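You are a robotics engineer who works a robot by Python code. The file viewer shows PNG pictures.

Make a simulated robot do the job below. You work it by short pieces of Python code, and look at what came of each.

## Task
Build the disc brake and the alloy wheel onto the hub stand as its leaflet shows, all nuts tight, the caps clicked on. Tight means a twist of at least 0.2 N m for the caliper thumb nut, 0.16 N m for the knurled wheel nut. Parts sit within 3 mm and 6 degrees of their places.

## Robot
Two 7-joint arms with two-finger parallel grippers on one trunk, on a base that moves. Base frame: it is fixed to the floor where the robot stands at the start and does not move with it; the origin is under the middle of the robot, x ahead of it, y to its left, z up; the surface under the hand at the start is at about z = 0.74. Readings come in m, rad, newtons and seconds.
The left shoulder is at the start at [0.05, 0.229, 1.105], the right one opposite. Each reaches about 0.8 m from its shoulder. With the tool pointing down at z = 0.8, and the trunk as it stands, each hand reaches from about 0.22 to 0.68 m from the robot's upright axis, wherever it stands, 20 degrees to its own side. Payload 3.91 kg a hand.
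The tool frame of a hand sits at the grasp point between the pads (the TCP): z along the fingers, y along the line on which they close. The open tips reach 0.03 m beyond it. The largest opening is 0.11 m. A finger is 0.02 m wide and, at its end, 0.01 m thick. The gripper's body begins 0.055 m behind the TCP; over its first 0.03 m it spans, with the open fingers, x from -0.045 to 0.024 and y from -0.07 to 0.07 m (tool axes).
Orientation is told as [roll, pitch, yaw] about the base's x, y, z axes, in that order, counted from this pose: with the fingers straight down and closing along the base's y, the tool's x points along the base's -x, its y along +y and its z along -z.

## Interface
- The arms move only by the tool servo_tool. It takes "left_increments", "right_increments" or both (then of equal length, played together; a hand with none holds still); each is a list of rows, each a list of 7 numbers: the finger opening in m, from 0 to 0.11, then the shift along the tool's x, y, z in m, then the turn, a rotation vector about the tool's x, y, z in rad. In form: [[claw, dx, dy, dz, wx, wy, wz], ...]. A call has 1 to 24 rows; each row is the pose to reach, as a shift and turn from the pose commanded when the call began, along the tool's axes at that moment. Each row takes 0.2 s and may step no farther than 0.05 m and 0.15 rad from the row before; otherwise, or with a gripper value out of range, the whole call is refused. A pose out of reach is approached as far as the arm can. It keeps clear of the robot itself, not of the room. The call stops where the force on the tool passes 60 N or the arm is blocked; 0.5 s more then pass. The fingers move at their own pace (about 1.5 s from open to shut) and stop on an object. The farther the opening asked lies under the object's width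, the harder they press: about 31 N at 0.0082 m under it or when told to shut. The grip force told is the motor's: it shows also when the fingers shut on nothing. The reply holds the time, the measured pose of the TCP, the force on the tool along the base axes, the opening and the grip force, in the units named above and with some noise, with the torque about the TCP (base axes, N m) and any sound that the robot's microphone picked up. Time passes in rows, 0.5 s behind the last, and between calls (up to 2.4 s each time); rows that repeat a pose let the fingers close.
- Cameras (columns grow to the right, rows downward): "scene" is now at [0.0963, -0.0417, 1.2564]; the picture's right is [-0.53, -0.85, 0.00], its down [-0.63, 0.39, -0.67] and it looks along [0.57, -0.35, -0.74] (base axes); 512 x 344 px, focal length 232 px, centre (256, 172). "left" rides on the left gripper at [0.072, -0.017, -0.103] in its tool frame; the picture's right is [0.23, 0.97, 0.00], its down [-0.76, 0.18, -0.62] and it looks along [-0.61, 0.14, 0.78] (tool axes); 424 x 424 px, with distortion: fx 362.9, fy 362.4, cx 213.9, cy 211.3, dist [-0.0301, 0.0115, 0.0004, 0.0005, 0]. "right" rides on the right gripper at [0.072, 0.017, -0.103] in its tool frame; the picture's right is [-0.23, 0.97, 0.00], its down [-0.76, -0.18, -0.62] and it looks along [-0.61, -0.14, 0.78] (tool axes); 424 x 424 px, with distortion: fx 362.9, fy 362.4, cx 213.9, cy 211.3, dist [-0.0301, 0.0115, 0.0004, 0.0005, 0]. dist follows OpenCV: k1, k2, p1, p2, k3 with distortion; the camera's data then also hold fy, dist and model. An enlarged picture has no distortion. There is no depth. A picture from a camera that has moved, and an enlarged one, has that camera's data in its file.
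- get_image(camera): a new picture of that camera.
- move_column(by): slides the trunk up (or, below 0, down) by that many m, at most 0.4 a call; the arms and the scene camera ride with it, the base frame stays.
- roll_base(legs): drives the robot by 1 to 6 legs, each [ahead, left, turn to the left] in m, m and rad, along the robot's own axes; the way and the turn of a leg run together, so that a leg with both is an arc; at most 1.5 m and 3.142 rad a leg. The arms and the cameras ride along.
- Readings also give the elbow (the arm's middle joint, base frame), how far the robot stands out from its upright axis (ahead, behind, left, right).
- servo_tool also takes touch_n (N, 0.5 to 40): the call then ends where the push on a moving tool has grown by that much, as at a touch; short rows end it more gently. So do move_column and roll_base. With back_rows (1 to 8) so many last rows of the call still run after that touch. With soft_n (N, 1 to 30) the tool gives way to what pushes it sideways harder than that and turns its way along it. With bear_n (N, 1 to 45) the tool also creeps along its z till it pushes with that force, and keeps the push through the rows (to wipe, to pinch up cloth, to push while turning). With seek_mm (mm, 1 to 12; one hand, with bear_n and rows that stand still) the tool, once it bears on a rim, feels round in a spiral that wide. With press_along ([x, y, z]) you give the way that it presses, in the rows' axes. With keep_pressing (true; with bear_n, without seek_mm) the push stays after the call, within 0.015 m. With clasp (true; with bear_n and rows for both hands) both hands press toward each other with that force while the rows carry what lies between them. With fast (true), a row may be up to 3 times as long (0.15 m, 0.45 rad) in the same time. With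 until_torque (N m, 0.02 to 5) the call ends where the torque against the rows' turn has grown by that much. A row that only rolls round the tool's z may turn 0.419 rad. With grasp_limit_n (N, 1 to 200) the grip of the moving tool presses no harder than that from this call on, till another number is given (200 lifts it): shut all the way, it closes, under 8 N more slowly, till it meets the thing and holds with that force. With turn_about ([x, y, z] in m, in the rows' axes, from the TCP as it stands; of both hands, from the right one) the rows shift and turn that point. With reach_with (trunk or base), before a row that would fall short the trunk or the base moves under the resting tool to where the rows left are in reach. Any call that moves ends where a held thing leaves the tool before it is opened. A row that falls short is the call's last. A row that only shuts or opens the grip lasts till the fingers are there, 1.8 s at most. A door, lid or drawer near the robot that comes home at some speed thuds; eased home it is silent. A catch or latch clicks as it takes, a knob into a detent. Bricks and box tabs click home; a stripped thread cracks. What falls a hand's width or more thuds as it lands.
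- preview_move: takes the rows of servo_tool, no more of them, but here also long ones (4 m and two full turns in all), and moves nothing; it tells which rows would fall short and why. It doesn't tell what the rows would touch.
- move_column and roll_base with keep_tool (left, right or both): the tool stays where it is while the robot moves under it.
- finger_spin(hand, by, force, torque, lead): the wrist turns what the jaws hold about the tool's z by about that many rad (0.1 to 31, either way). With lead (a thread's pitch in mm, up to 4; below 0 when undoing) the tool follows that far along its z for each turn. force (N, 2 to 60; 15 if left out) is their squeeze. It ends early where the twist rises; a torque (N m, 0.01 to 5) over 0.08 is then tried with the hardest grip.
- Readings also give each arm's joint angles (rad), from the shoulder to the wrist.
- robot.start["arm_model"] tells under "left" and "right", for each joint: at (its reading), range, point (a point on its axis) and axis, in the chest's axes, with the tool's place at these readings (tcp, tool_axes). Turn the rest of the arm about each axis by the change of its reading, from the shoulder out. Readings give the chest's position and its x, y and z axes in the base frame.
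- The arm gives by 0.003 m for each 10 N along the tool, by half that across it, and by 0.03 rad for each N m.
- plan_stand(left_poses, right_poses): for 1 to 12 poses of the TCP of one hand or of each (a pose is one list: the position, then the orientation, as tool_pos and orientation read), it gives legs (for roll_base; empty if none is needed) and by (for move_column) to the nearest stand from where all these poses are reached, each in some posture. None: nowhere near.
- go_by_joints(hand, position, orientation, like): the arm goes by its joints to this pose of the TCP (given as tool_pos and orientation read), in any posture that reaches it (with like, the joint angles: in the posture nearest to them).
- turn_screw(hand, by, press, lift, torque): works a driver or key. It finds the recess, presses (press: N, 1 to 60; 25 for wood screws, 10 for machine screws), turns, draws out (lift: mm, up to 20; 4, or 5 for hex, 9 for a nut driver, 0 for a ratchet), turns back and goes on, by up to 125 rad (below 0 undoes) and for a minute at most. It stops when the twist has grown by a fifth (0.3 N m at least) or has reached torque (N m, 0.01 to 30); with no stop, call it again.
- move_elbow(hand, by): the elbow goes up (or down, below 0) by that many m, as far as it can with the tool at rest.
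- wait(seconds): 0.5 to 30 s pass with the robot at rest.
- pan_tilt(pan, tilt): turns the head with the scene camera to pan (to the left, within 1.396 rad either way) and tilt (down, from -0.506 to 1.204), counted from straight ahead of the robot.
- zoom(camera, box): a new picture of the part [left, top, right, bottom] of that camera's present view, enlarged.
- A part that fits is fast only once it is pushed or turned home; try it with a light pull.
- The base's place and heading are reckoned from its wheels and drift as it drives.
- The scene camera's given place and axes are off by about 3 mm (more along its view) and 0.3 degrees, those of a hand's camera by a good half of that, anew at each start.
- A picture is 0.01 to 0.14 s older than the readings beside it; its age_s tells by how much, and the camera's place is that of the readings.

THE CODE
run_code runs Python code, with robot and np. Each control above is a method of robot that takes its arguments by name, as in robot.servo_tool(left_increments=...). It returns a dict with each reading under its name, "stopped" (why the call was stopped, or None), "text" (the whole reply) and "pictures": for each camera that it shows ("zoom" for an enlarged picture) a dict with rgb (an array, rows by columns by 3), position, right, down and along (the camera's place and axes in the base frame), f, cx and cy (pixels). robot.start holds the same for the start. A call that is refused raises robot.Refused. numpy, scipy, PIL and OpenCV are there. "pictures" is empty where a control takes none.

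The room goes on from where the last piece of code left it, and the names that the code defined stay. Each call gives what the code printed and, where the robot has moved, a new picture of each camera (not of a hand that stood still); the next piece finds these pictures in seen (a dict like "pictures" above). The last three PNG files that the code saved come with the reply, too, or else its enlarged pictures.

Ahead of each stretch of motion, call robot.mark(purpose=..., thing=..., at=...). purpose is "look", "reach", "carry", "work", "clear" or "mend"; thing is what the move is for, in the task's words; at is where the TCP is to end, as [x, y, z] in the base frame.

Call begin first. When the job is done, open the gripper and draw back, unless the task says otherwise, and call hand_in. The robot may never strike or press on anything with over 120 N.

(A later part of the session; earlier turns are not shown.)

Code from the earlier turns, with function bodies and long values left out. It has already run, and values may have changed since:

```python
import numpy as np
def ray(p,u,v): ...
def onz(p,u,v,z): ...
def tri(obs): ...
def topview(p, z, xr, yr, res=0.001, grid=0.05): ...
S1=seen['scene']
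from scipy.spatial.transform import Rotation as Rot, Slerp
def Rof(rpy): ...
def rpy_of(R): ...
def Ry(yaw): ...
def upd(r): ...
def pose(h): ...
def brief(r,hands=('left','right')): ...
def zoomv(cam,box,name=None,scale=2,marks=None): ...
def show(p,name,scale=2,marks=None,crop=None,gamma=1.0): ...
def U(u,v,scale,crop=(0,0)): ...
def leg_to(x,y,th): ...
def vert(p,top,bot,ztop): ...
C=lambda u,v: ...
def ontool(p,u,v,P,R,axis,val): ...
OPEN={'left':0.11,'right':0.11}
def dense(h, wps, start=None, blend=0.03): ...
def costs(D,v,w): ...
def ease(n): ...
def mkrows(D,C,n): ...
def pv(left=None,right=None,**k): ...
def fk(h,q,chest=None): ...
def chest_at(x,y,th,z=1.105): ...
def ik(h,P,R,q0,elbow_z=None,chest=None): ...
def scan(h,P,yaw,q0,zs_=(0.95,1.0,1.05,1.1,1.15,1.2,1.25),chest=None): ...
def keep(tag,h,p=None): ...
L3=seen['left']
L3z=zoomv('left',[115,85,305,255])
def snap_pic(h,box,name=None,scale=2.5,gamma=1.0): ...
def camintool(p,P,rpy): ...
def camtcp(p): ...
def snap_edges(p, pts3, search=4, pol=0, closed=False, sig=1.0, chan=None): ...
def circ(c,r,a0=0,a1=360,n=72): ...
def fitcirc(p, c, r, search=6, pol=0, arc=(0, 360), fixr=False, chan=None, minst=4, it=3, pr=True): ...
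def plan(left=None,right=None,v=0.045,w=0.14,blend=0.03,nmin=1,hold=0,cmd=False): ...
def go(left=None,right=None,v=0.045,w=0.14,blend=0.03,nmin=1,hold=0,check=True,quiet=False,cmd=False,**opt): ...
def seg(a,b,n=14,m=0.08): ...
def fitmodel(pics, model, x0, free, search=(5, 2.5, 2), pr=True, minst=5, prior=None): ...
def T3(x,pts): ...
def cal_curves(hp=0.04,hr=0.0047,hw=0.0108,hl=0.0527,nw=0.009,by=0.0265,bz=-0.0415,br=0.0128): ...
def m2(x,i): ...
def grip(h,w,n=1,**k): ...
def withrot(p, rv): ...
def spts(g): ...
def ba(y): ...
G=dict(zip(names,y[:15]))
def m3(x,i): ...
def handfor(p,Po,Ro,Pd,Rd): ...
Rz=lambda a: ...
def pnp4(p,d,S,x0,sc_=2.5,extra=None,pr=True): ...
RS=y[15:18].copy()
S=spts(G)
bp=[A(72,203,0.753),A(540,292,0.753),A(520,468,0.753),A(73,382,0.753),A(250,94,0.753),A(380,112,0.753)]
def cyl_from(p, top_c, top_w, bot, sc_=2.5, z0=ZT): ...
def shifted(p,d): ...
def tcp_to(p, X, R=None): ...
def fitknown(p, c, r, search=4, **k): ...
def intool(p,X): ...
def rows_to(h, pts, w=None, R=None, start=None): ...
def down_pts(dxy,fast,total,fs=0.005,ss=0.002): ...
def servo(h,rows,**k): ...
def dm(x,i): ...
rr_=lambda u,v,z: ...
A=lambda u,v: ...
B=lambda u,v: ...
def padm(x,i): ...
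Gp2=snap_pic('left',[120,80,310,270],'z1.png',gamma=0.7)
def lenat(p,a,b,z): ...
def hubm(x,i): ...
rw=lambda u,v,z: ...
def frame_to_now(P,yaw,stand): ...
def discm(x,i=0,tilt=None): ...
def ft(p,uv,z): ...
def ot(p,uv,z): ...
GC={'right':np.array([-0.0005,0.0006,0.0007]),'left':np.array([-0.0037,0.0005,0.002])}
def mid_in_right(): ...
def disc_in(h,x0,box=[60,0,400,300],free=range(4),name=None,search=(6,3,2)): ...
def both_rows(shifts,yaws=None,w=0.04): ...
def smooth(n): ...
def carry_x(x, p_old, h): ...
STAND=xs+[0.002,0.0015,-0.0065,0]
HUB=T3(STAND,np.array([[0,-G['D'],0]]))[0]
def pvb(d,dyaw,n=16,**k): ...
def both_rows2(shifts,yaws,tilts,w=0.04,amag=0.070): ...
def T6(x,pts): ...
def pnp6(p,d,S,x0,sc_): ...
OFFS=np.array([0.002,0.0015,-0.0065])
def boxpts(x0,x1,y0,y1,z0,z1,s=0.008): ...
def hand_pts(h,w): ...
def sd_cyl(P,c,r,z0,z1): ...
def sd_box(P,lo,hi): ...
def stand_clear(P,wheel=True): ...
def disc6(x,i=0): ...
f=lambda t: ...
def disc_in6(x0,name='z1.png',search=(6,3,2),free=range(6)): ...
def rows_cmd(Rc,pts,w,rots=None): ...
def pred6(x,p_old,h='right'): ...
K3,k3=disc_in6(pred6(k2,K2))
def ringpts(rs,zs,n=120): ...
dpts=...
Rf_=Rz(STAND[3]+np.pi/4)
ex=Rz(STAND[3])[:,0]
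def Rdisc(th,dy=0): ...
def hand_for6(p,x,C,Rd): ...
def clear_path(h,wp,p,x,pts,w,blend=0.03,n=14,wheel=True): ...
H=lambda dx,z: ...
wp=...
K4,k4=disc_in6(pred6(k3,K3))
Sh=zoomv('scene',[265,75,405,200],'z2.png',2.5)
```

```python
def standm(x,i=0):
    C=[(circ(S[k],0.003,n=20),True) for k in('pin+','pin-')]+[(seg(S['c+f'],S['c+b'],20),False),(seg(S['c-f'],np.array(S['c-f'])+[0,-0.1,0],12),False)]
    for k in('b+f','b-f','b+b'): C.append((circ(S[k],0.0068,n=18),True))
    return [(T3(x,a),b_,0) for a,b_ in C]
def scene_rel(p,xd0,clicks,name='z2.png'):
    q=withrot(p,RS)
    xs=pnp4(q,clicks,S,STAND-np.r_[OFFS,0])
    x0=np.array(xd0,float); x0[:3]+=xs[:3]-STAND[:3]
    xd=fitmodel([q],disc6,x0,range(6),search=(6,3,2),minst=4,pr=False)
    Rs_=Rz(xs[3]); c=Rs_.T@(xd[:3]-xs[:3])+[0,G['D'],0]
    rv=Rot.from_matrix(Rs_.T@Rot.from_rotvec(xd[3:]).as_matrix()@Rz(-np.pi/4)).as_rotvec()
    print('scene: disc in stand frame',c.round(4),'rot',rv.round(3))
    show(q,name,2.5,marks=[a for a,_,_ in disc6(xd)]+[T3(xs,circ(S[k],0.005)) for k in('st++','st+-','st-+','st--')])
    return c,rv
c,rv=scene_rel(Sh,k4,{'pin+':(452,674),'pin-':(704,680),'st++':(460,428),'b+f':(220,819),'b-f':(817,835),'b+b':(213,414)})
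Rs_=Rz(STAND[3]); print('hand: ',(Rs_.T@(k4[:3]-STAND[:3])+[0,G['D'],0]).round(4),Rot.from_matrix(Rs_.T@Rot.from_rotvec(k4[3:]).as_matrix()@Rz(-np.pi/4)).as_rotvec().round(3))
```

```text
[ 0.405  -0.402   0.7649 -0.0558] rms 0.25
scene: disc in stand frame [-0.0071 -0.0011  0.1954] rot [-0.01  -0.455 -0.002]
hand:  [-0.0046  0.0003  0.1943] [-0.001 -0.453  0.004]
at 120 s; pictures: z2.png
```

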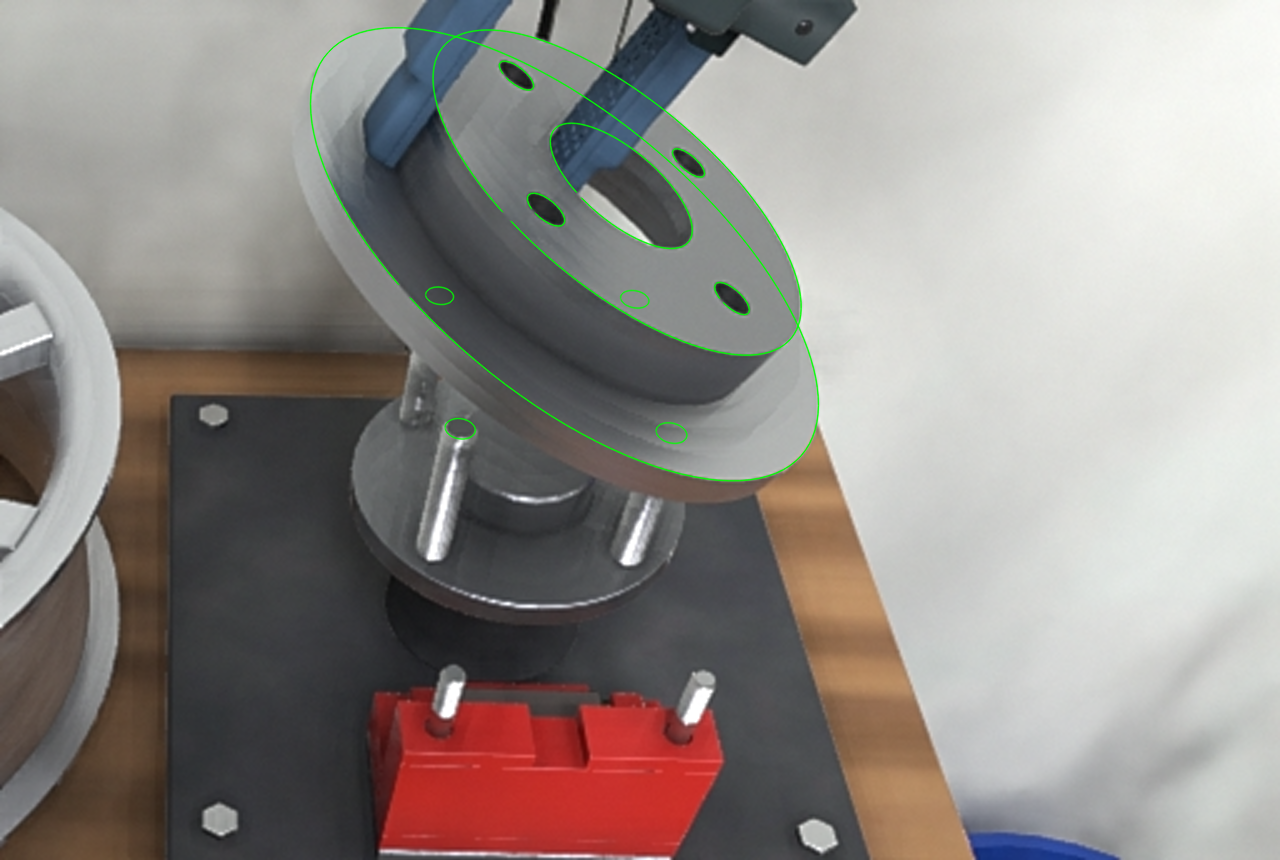

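```python
H2=lambda dx,z:H(dx,z)+np.array([0.002,0.001,0])
wp=[hand_for6(K4,k4,H2(-0.006,0.932),Rdisc(17)),hand_for6(K4,k4,H2(-0.004,0.911),Rdisc(10)),hand_for6(K4,k4,H2(-0.002,0.901),Rdisc(4)),hand_for6(K4,k4,H2(0,0.8965),Rdisc(-0.8))]
clear_path('right',wp,K4,k4,dpts,0.045,blend=0.004)
r=go(right=wp,v=0.01,w=0.055,blend=0.004)
K5,k5=disc_in6(pred6(k4,K4))
Sh=zoomv('scene',[265,90,405,215],'z2.png',2.5)
```

```text
part [('st--', 0.0141), ('st-+', 0.0118), ('st--', 0.0092), ('st-+', 0.0065), ('st--', 0.0037), ('st--', 0.0019), ('st--', 0.0026), ('st--', 0.0032), ('st--', 0.0039), ('st--', 0.0045), ('st--', 0.005), ('st--', 0.0054), ('st--', 0.0057), ('st--', 0.0058)]
hand (np.float64(0.0201), 'st++')
t 121.8 stopped: stopped in row 9 (right hand): the held thing left the tool; the commanded pose is now the measured one
  right p [ 0.4488 -0.5172  0.9358] o [-0.113  0.013  1.523] F [0.4, 1.1, 0.1] T [-0.01, 0.0, 0.02] w 0.0001 gf 24.0 q [ 1.54  0.31 -1.49  1.24 -1.55  1.54  0.86]
  > right joints allow a turn about the tool's z of: [2.094, -3.84]
  > stopped in row 9 (right hand): the held thing left the tool; the commanded pose is now the measured one
disc [ 0.4009 -0.5141  0.915  -0.0679 -0.1531  0.7199] normal [-0.163  0.009  0.987] in tool [-0.0016  0.0489  0.0115] [ 0.011  0.051 -0.999]
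at 122 s; pictures: scene, right, z1.png, z2.png
```

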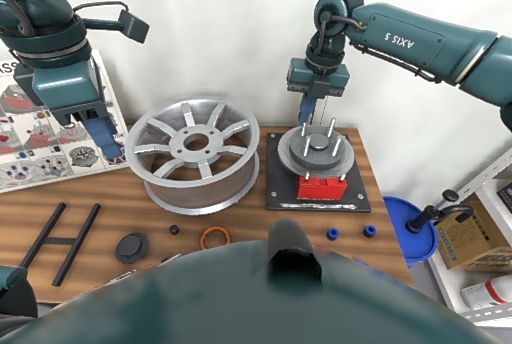

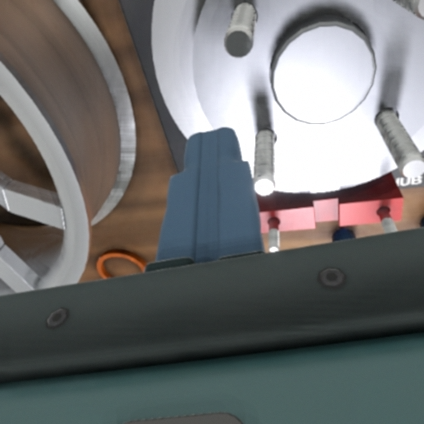

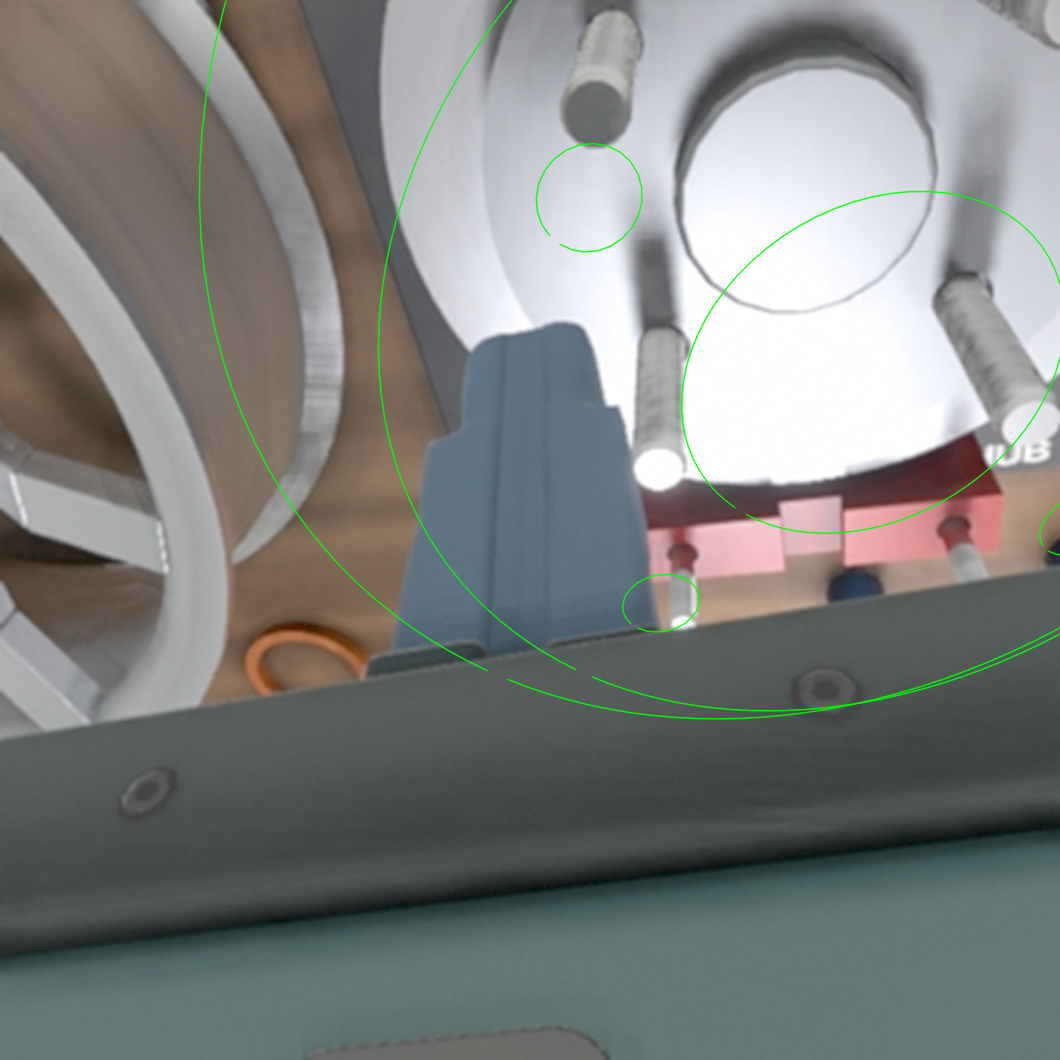

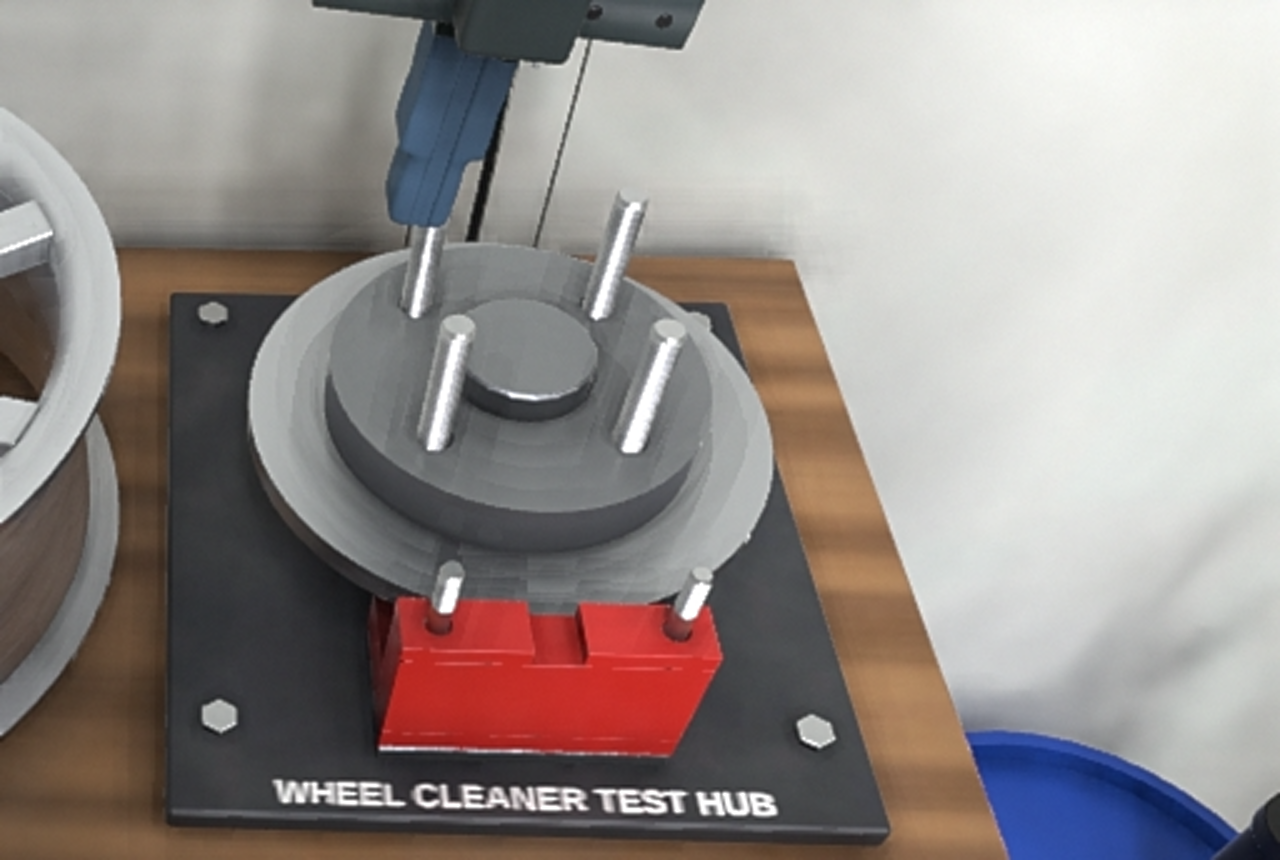

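```python
x0=np.r_[HUB[0],HUB[1],0.830,Rot.from_matrix(Rf_).as_rotvec()]
c,rv=scene_rel(Sh,x0,{'pin+':(451,569),'pin-':(701,575),'st++':(457,326),'st-+':(669,330),'st--':(632,196),'b+f':(219,715),'b-f':(815,731),'b+b':(213,312)})
Sz=zoomv('scene',[285,160,365,215],'z1.png',2.5)
```

```text
[ 0.4052 -0.4024  0.7647 -0.0561] rms 0.20
scene: disc in stand frame [-0.0003 -0.0003  0.0705] rot [-0.006 -0.001  0.008]
at 122 s; pictures: z2.png, z1.png
```

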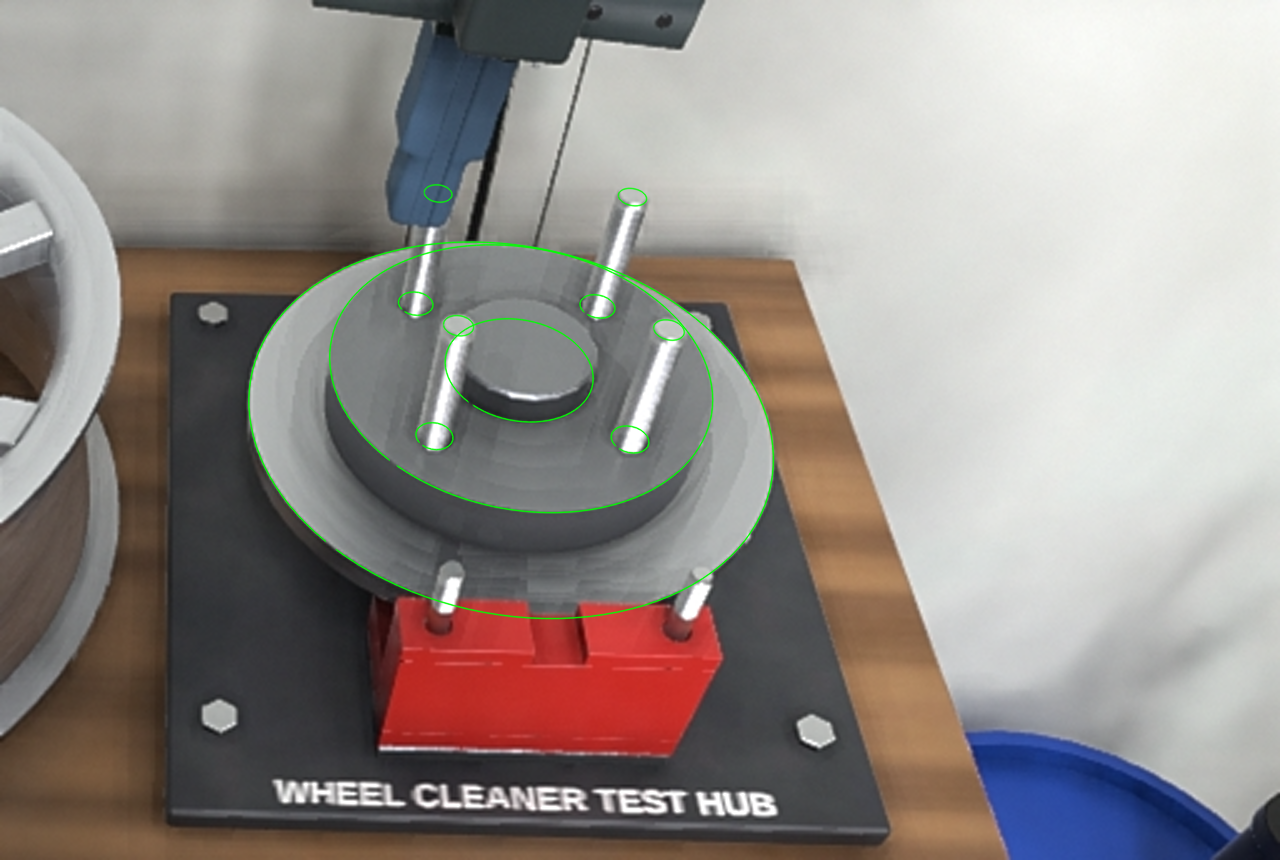

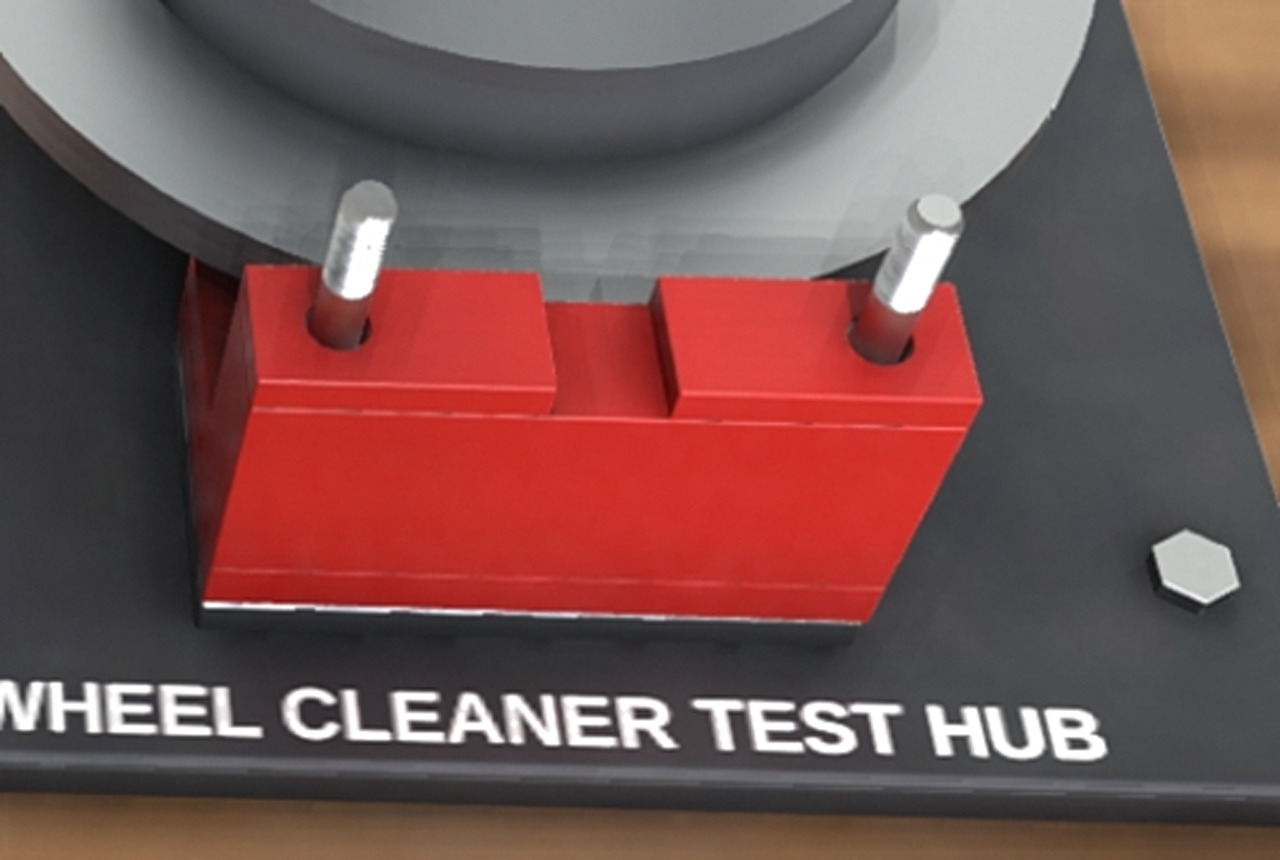

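```python
A=lambda u,v,z:onz(L3z,u,v,z)
for z in (0.754,0.758,0.762): print(z,np.linalg.norm(A(162,240,z)-A(164,357,z)))
zb=0.7555
hb=[A(162,240,zb),A(164,357,zb)]; cb=[A(141,218,zb),A(242,219,zb),A(235,375,zb),A(146,374,zb)]
print(np.round(hb,4),np.round(cb,4),[np.linalg.norm(cb[i]-cb[i-1]).round(4) for i in range(4)])
print(vert(Gp2,U(609,951,2.5),U(603,833,2.5),0.754))
print('nuts',A(365,92,0.76),A(334,284,0.76),'table corner',onz(L3,275,260,0.738),onz(L3,120,246,0.738))
show(L3,'z1.png',4,crop=(40,170,340,310),gamma=0.7)
print([onz(S1,u,v,0).round(3) for u,v in ((420,224),(330,187))])
```

```text
0.754 0.07995273746603498
0.758 0.07900822786809004
0.762 0.07806371827014512
[[ 1.2576 -0.3314  0.7555]
 [ 1.3368 -0.3236  0.7555]] [[ 1.2459 -0.3427  0.7555]
 [ 1.2399 -0.2932  0.7555]
 [ 1.3453 -0.2819  0.7555]
 [ 1.3514 -0.3327  0.7555]] [np.float64(0.1059), np.float64(0.0499), np.float64(0.106), np.float64(0.0512)]
(array([ 1.2456, -0.3445,  0.7387]), array([ 1.2456, -0.3445,  0.754 ]))
nuts [ 1.16537106 -0.2500168   0.76      ] [ 1.27006638 -0.24077653  0.76      ] table corner [ 1.38402308 -0.19897726  0.738     ] [ 1.38570002 -0.41383362  0.738     ]
[array([ 1.406, -0.339,  0.   ]), array([1.392, 0.261, 0.   ])]
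at 122 s; pictures: z1.png
```

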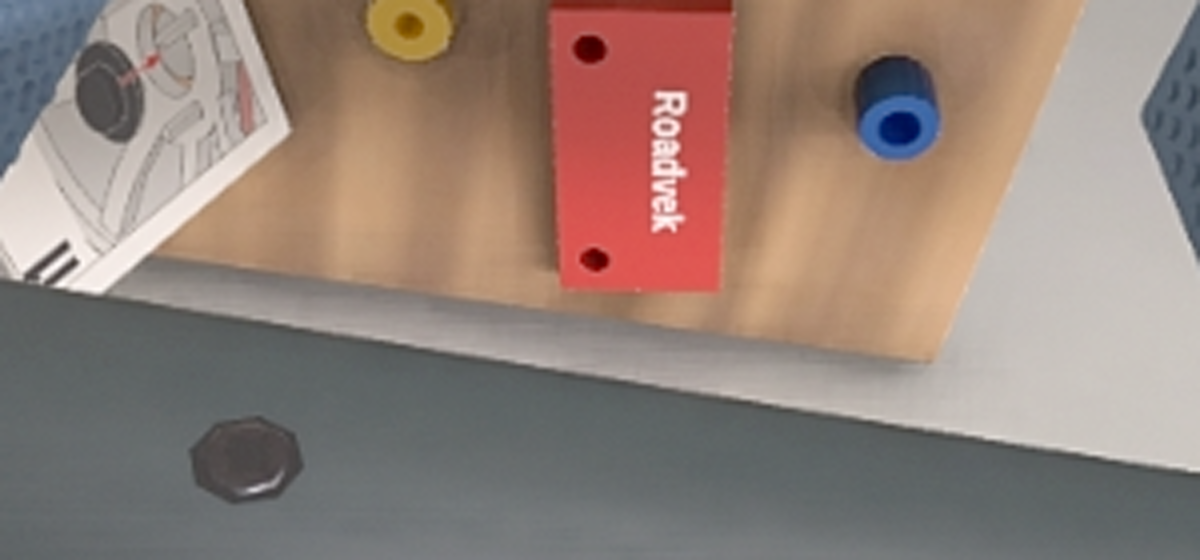

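```python
bpc=np.mean(bp[:4],0)+[0.002,-0.003,0]; byaw=np.radians(151.6)
brc=np.array([1.2976,-0.315,0.754]); br_yaw=np.radians(5.7)
P,R=pose('right'); OPEN['right']=0.07
Rw=[([0.44,-0.49,0.955],Ry(1.6),0.07),([0.37,-0.30,0.90],2.4,0.07),([bpc[0],bpc[1]-0.006,0.812],byaw,0.07)]
Lw=[([1.15,-0.32,0.95],0.2,0.066),([brc[0]-0.003,brc[1],0.835],br_yaw,0.066)]
pv(Lw,Rw)
robot.mark(purpose='reach',thing='outer brake pad',at=[float(bpc[0]),float(bpc[1]),0.774])
r=go(Lw,Rw,v=0.04); print(r['left_elbow'])
Bp1=snap_pic('right',[90,0,340,250],'z1.png',gamma=0.7)
Br1=snap_pic('left',[70,0,350,280],'z2.png',gamma=0.7)
```

```text
15 every row is in reach
t 126.2 stopped: None
  left p [ 1.2949 -0.3135  0.8334] o [ 0.004 -0.002  0.104] F [-0.6, -0.5, 0.1] T [0.0, 0.0, -0.02] w 0.0662 gf 0.1 q [ 1.57  1.61 -1.96  0.86 -1.31  1.28 -2.14]
  right p [ 0.3585 -0.2202  0.8083] o [-4.000e-03  2.000e-03  2.644e+00] F [-0.8, 0.4, 0.1] T [-0.01, -0.03, 0.0] w 0.0699 gf 0.0 q [ 1.28  0.98 -1.78  2.44 -2.02  1.41  0.32]
  > left joints allow a turn about the tool's z of: [0.698, -5.061]
  > right joints allow a turn about the tool's z of: [2.793, -3.491]
[1.1009, -0.1022, 1.1049]
at 126 s; pictures: scene, right, left, z1.png, z2.png
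```

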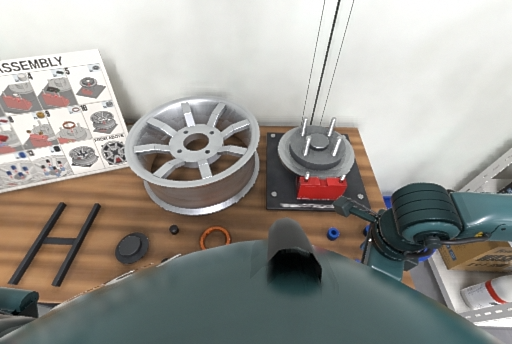

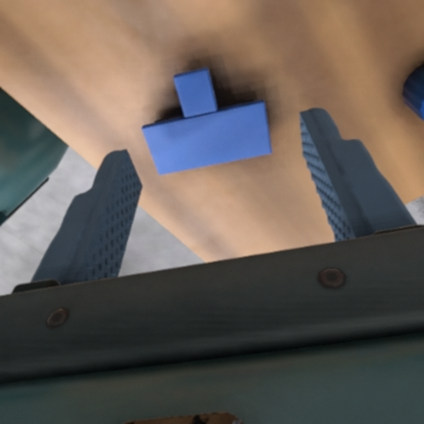

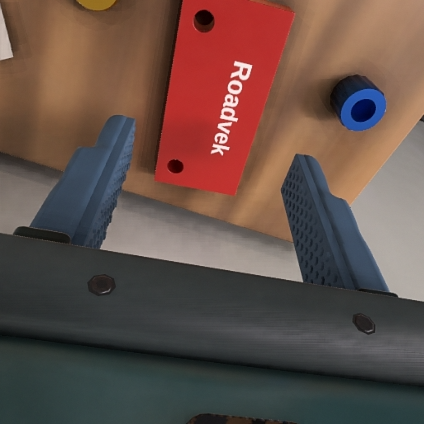

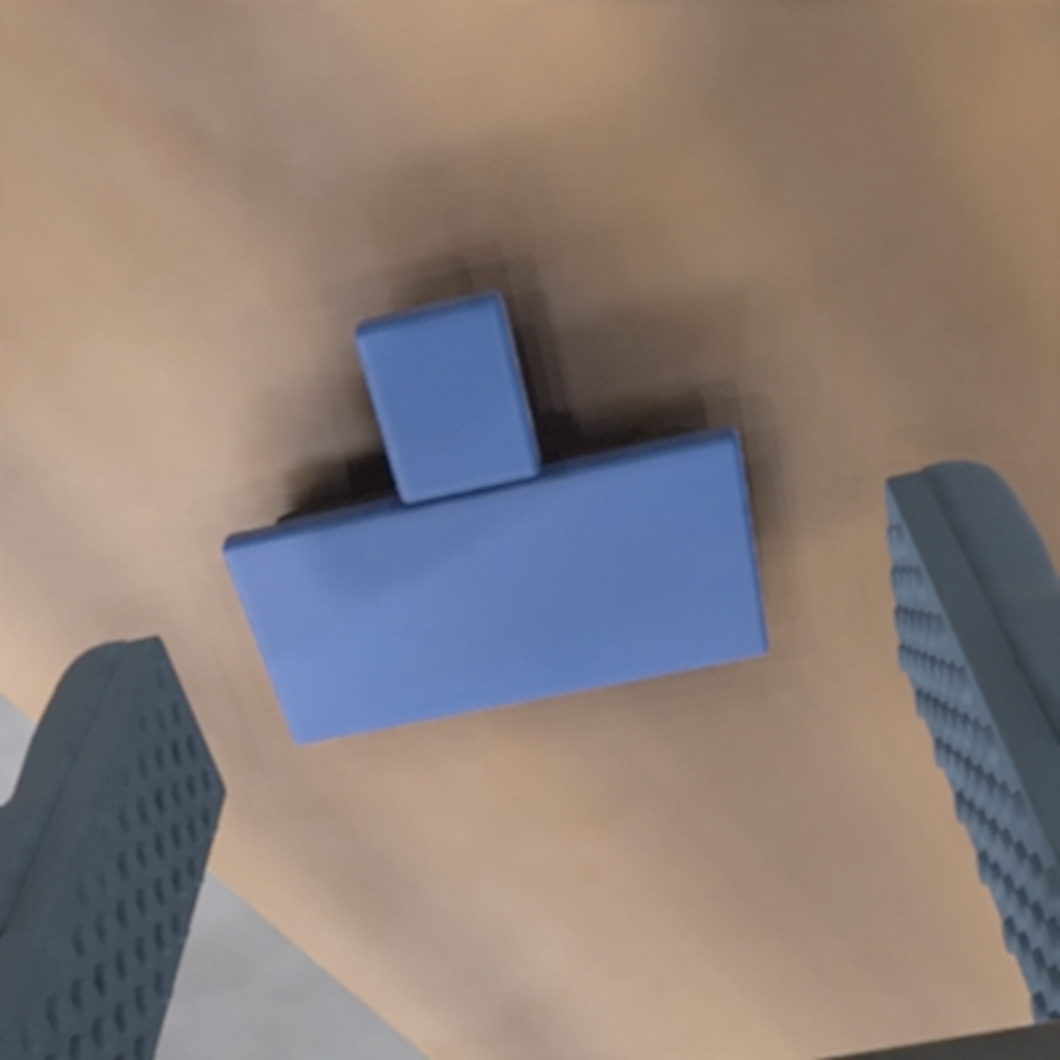

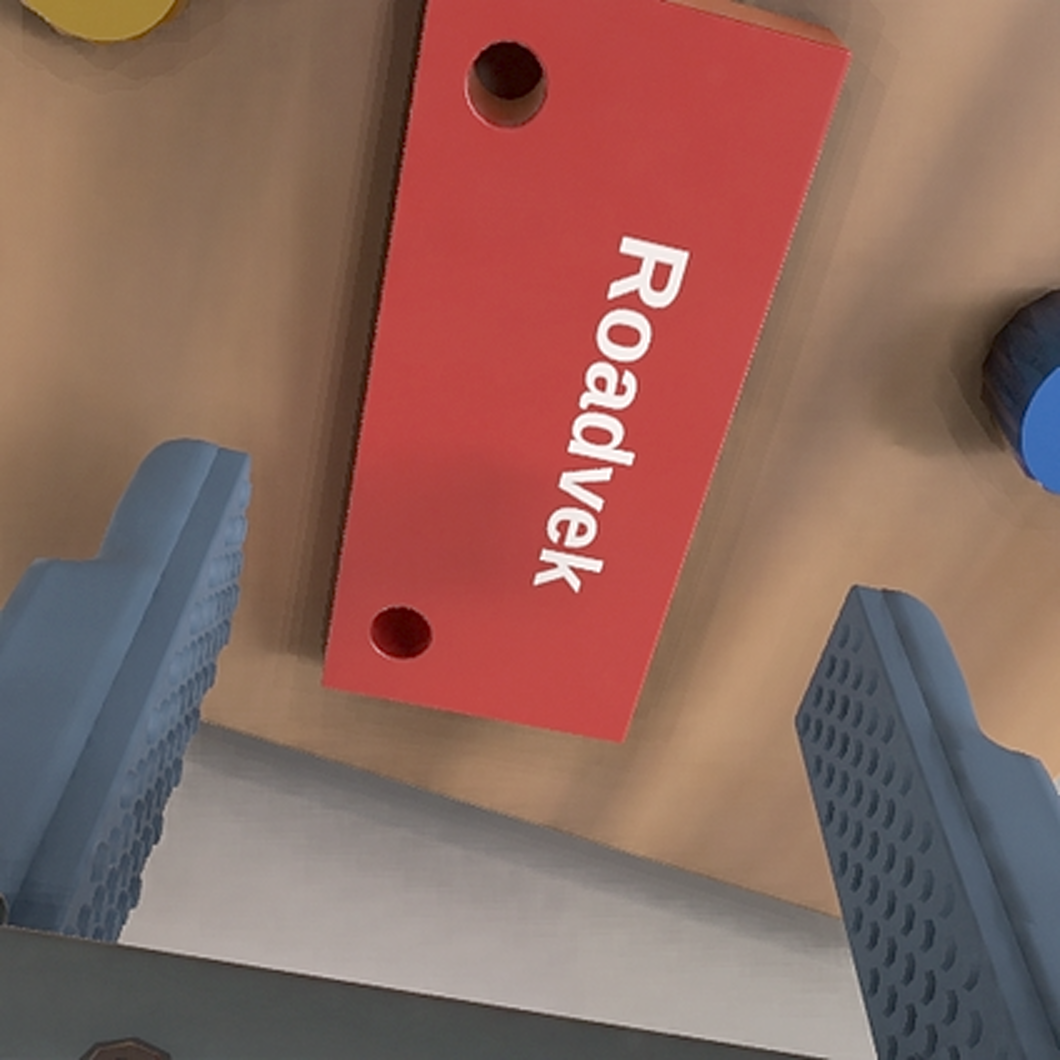

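```python
def opm(x,i=0):
    a,b,tw,tl=x[4:8]
    C=[seg([-a,-b,0],[a,-b,0]),seg([-a,-b,0],[-a,b,0],8),seg([a,-b,0],[a,b,0],8),seg([-tw,b,0],[-tw,tl,0],8,0.15),seg([tw,b,0],[tw,tl,0],8,0.15),seg([-tw,tl,-0.004],[tw,tl,-0.004],8,0.15),seg([-a,b,-0.004],[-tw,b,-0.004],8,0.15),seg([tw,b,-0.004],[a,b,-0.004],8,0.15)]
    return [(T3(x,c_),False,0) for c_ in C]
c4=np.array([onz(Bp1,*U(u,v,2.5),0.7505) for u,v in ((224,548),(739,437),(768,652),(299,745))])
xo=fitmodel([Bp1],opm,[*c4.mean(0),byaw+np.pi/2,0.0295,0.0135,0.008,0.037],[0,1,3,4,5,6,7],search=(5,3,2))
show(Bp1,'z1.png',2.5,marks=[a for a,_,_ in opm(xo)],gamma=0.7)
def brm(x,i=0):
    a,y0,y1,hr=x[4:8]
    C=[(seg([-a,y0,0],[a,y0,0],24),False),(seg([-a,y1,0],[a,y1,0],24),False),(seg([-a,y0,0],[-a,y1,0]),False),(seg([a,y0,0],[a,y1,0]),False),(circ([0.04,0,0],hr,n=30),True),(circ([-0.04,0,0],hr,n=30),True)]
    return [(T3(x,c_),cl,0) for c_,cl in C]
h1=onz(Br1,*U(507,85,2.5),0.753);h2=onz(Br1,*U(401,633,2.5),0.753)
xb=fitmodel([Br1],brm,[*(h1+h2)/2,br_yaw+np.pi,0.0528,0.0107,-0.0395,0.0047],range(8),search=(5,3,2))
show(Br1,'z2.png',2.5,marks=[a for a,_,_ in brm(xb)],gamma=0.7)
print(camtcp(Bp1),camtcp(Br1))
```

```text
fit n 64 mad px 0.16 [ 0.3548 -0.2116  0.7505  4.206   0.0297  0.0136  0.0081  0.0379]
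fit n 128 mad px 0.16 [ 1.3008 -0.3265  0.7529  3.2478  0.053   0.0111 -0.04    0.0048]
[ 0.35962305 -0.2199315   0.80732503] [ 1.29620801 -0.31358635  0.83411303]
at 126 s; pictures: z1.png, z2.png
```

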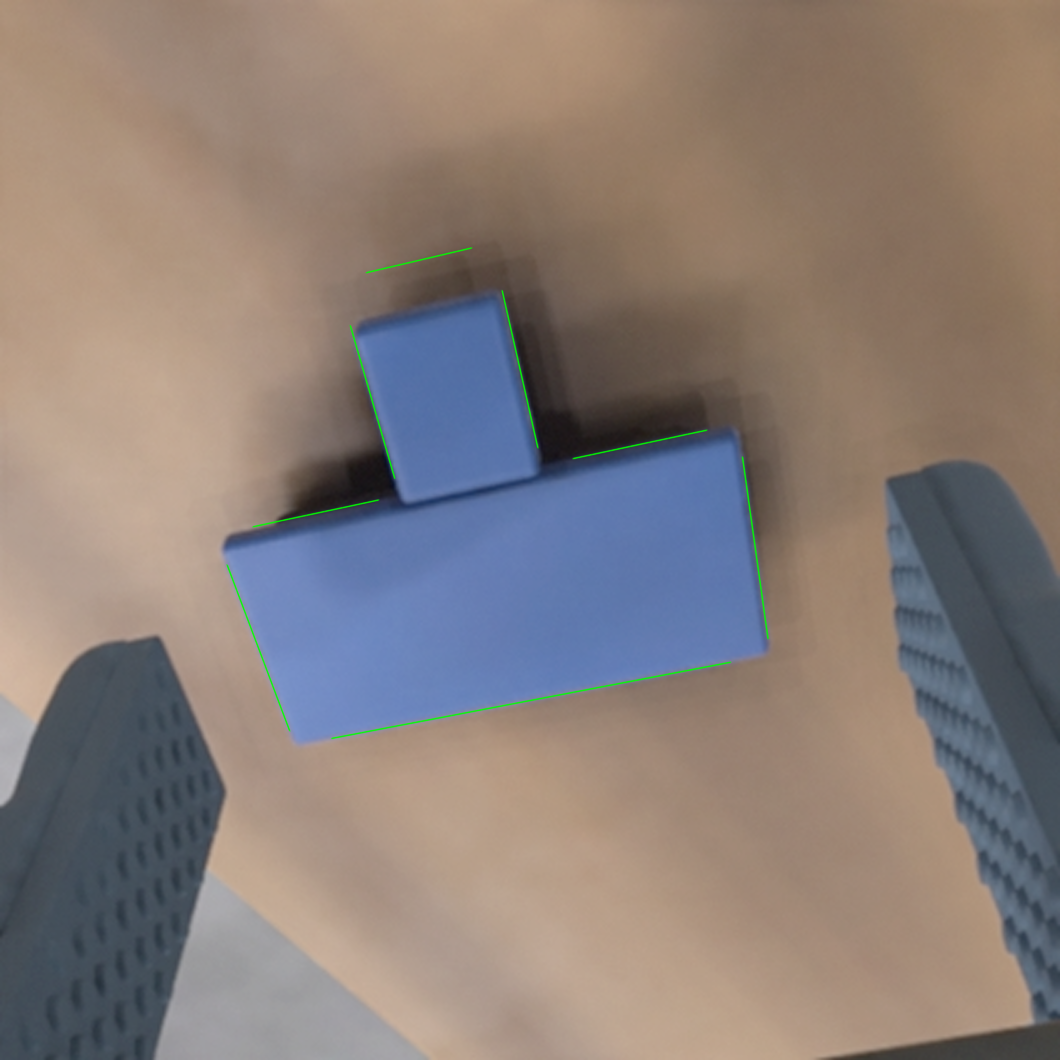

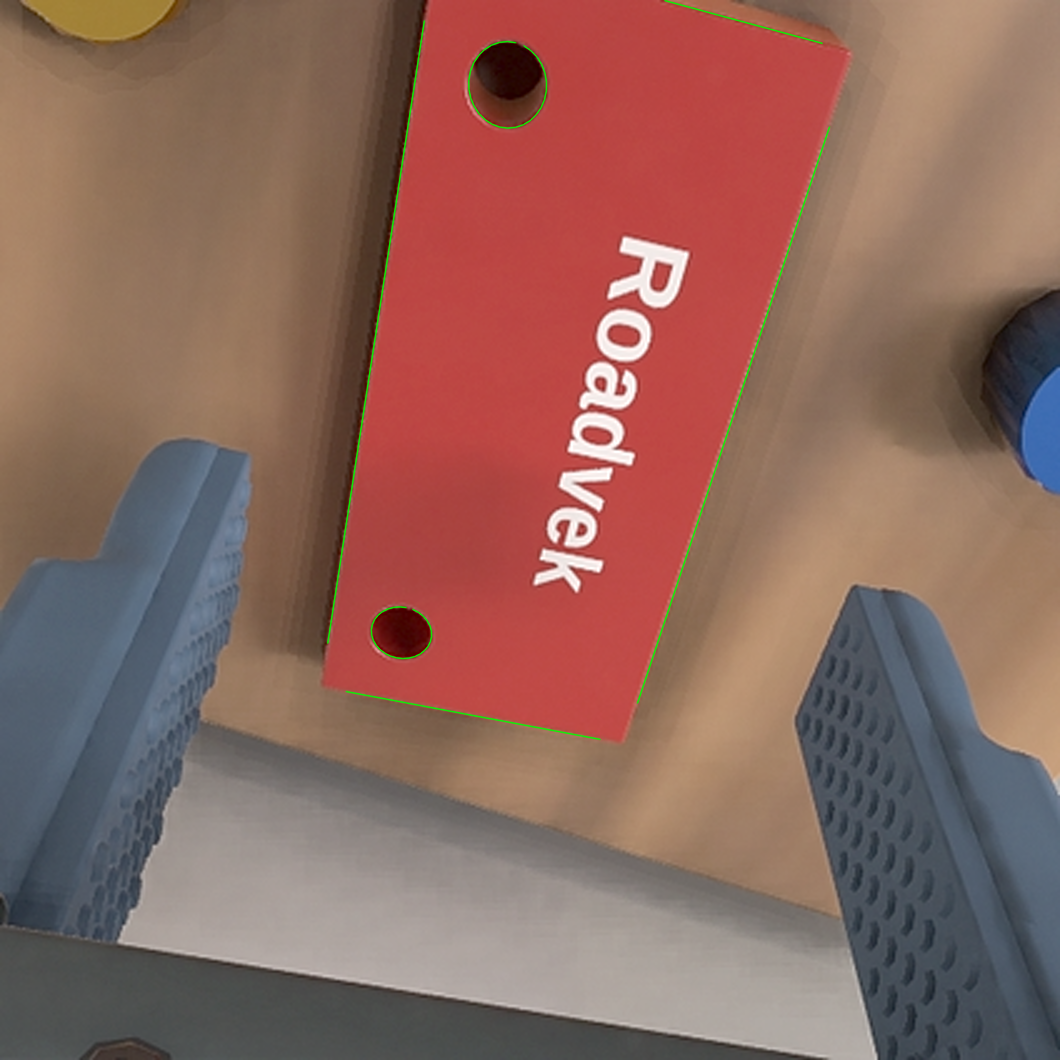

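```python
xo[7]=0.034
Rr_=Ry(xo[3]-np.pi/2); Rl_=Ry(xb[3]-np.pi)
tr=tcp_to(Bp1,[xo[0],xo[1],0.7725],Rr_); cbr=T3(xb,np.array([[0,-0.0145,0.022]]))[0]; tl_=tcp_to(Br1,cbr,Rl_)
r=go([(tl_+[0,0,0.025],Rl_,0.062),(tl_,Rl_,0.062)],[(tr+[0,0,0.015],Rr_,0.068),(tr,Rr_,0.068)],v=0.006,blend=0.005,touch_n=4)
Bp2=snap_pic('right',[90,20,340,270]); Br2=snap_pic('left',[70,0,350,280])
xo2=fitmodel([Bp2],opm,xo,[0,1,2,3],search=(7,3,2)); xb2=fitmodel([Br2],brm,xb,[0,1,2,3],search=(7,3,2))
print((intool(Bp2,xo2[:3])-GC['right']).round(4),(intool(Br2,xb2[:3])-GC['left']).round(4))
show(Bp2,'z1.png',2,marks=[a for a,_,_ in opm(xo2)],gamma=0.7); show(Br2,'z2.png',2,marks=[a for a,_,_ in brm(xb2)],gamma=0.7)
```

```text
t 129.8 stopped: None
  left p [ 1.2935 -0.3159  0.7772] o [-0.003  0.001  0.105] F [-0.4, 0.2, -0.1] T [-0.01, 0.0, -0.04] w 0.0622 gf 0.0 q [ 1.37  1.5  -2.09  0.74 -1.01  1.09 -2.24]
  right p [ 0.3519 -0.2091  0.7745] o [-4.000e-03  2.000e-03  2.636e+00] F [0.6, 0.0, 0.0] T [-0.01, 0.0, 0.01] w 0.0679 gf 0.1 q [ 1.19  0.99 -1.84  2.41 -2.15  1.35  0.33]
  > left joints allow a turn about the tool's z of: [0.698, -5.236]
  > right joints allow a turn about the tool's z of: [2.793, -3.665]
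fit n 60 mad px 0.19 [ 0.3548 -0.213   0.7499  4.2065  0.0297  0.0136  0.0081  0.034 ]
fit n 135 mad px 0.26 [ 1.3008 -0.3262  0.7532  3.2468  0.053   0.0111 -0.04    0.0048]
[0.0024 0.0008 0.0226] [-0.0007 -0.0116  0.0228]
at 130 s; pictures: scene, right, left, z1.png, z2.png
```

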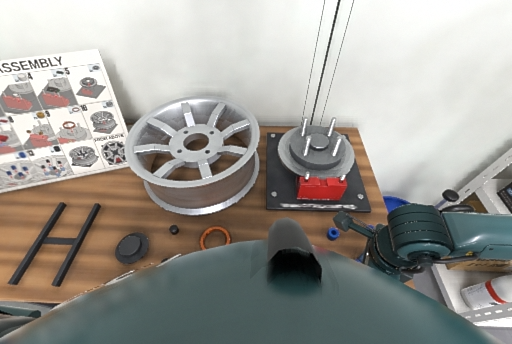

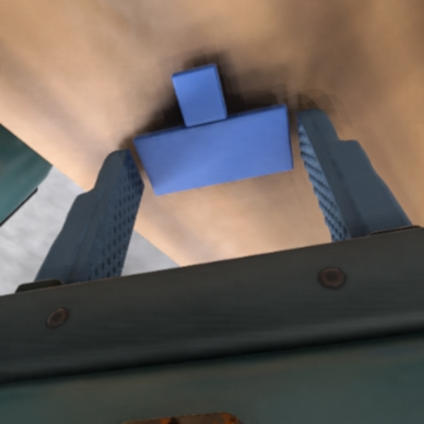

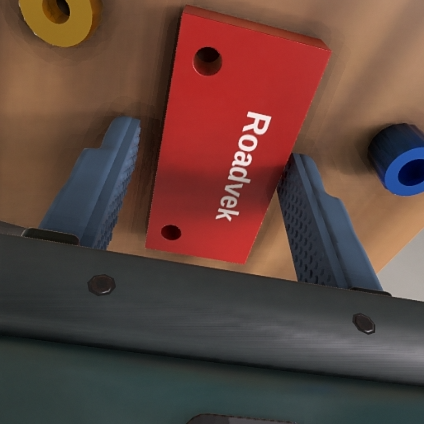

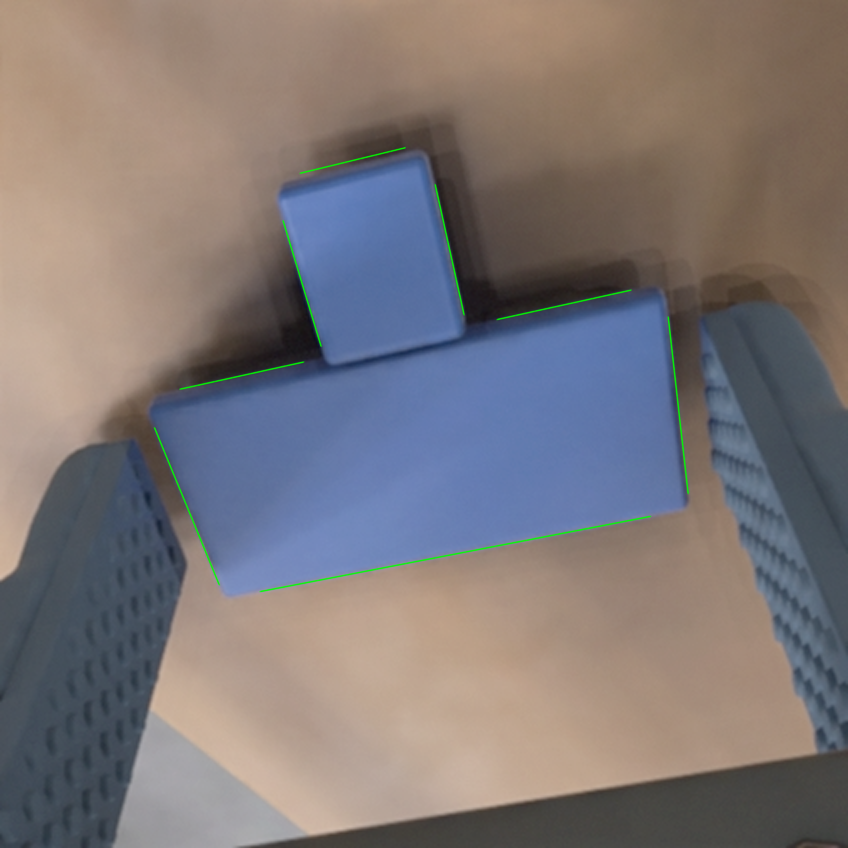

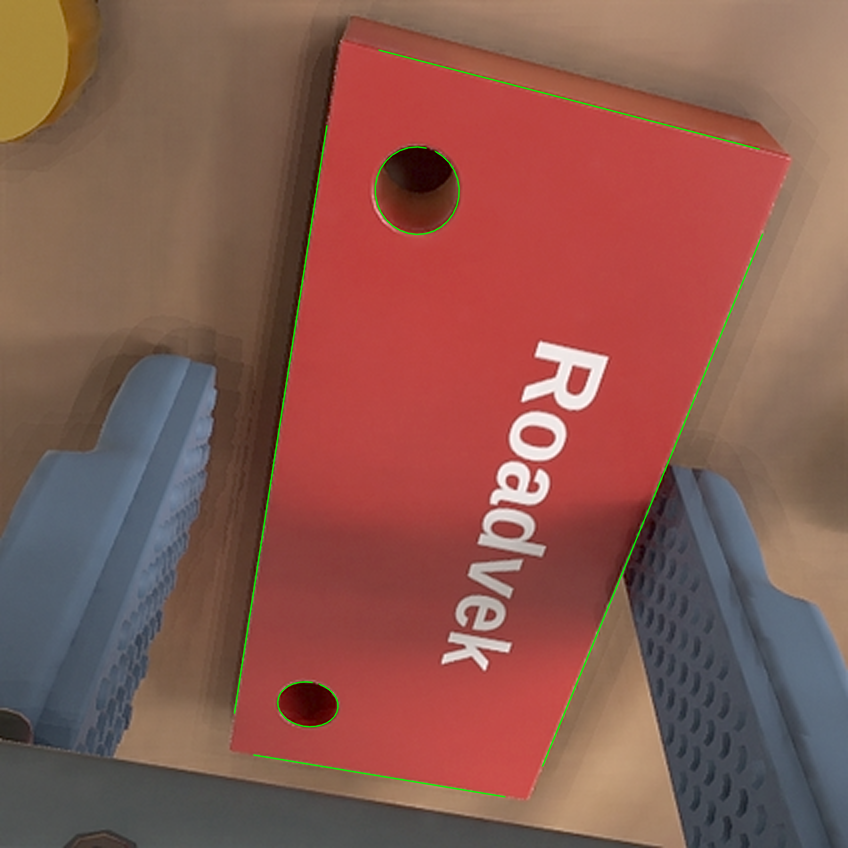

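```python
r=upd(robot.servo_tool(left_increments=[[0.043,0,0.0027,0.0008,0,0,0]]*4,right_increments=[[0.0535,0.001,0.0006,0.0005,0,0,0]]*4)); OPEN.update(left=0.043,right=0.0535); brief(r)
assert 0.057<r['right_grip_width']<0.061 and 0.048<r['left_grip_width']<0.053
seat=T3(STAND,np.array([[0,-0.0272,0]]))[0]; oyaw=STAND[3]-np.pi/2
P,R=pose('right'); Pl,Rl=pose('left')
Rw=[([P[0],P[1]-0.008,0.81],None),([0.385,-0.31,0.89],3.7),([seat[0],seat[1]+0.012,0.90],oyaw),([seat[0],seat[1],0.86],oyaw)]
Lw=[(Pl+[-0.003,0,0.06],None),([1.18,-0.31,0.92],0.4),([0.80,-0.30,0.95],1.9)]
pv(Lw,Rw,v=0.04,blend=0.02)
robot.mark(purpose='carry',thing='outer brake pad',at=[float(seat[0]),float(seat[1]),0.84])
r=go(Lw,Rw,v=0.04,blend=0.02)
Bp3=snap_pic('right',[70,0,370,300],'z1.png',gamma=0.7)
```

```text
t 131.0 stopped: None
  left p [ 1.2946 -0.3119  0.7774] o [-0.003  0.001  0.105] F [0.7, 0.3, 1.1] T [0.06, 0.1, 0.01] w 0.0505 gf 30.3 q [ 1.37  1.51 -2.09  0.76 -1.01  1.09 -2.24]
  right p [ 0.3533 -0.2121  0.7749] o [-1.000e-03 -2.000e-03  2.635e+00] F [0.4, -0.3, 2.5] T [-0.02, 0.01, 0.0] w 0.0592 gf 18.3 q [ 1.19  0.98 -1.83  2.41 -2.15  1.36  0.33]
  > left joints allow a turn about the tool's z of: [0.698, -5.236]
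  > right joints allow a turn about the tool's z of: [2.793, -3.665]
18 every row is in reach
t 135.1 stopped: None
  left p [ 0.7991 -0.2964  0.9484] o [-0.002  0.004  1.902] F [0.3, -0.6, -2.2] T [0.0, -0.02, 0.0] w 0.0505 gf 29.8 q [ 1.71  1.35 -1.61  2.47 -1.48  1.61  1.57]
  right p [ 0.4054 -0.4255  0.8594] o [-1.000e-03 -4.000e-03 -1.631e+00] F [0.4, 0.3, -1.2] T [-0.02, 0.04, -0.01] w 0.0592 gf 19.0 q [ 1.5   0.55 -1.69  1.7  -1.65  1.43 -2.04]
  > left joints allow a turn about the tool's z of: [4.538, -1.396]
  > right joints allow a turn about the tool's z of: [5.061, -0.873]
at 135 s; pictures: scene, right, left, z1.png
```

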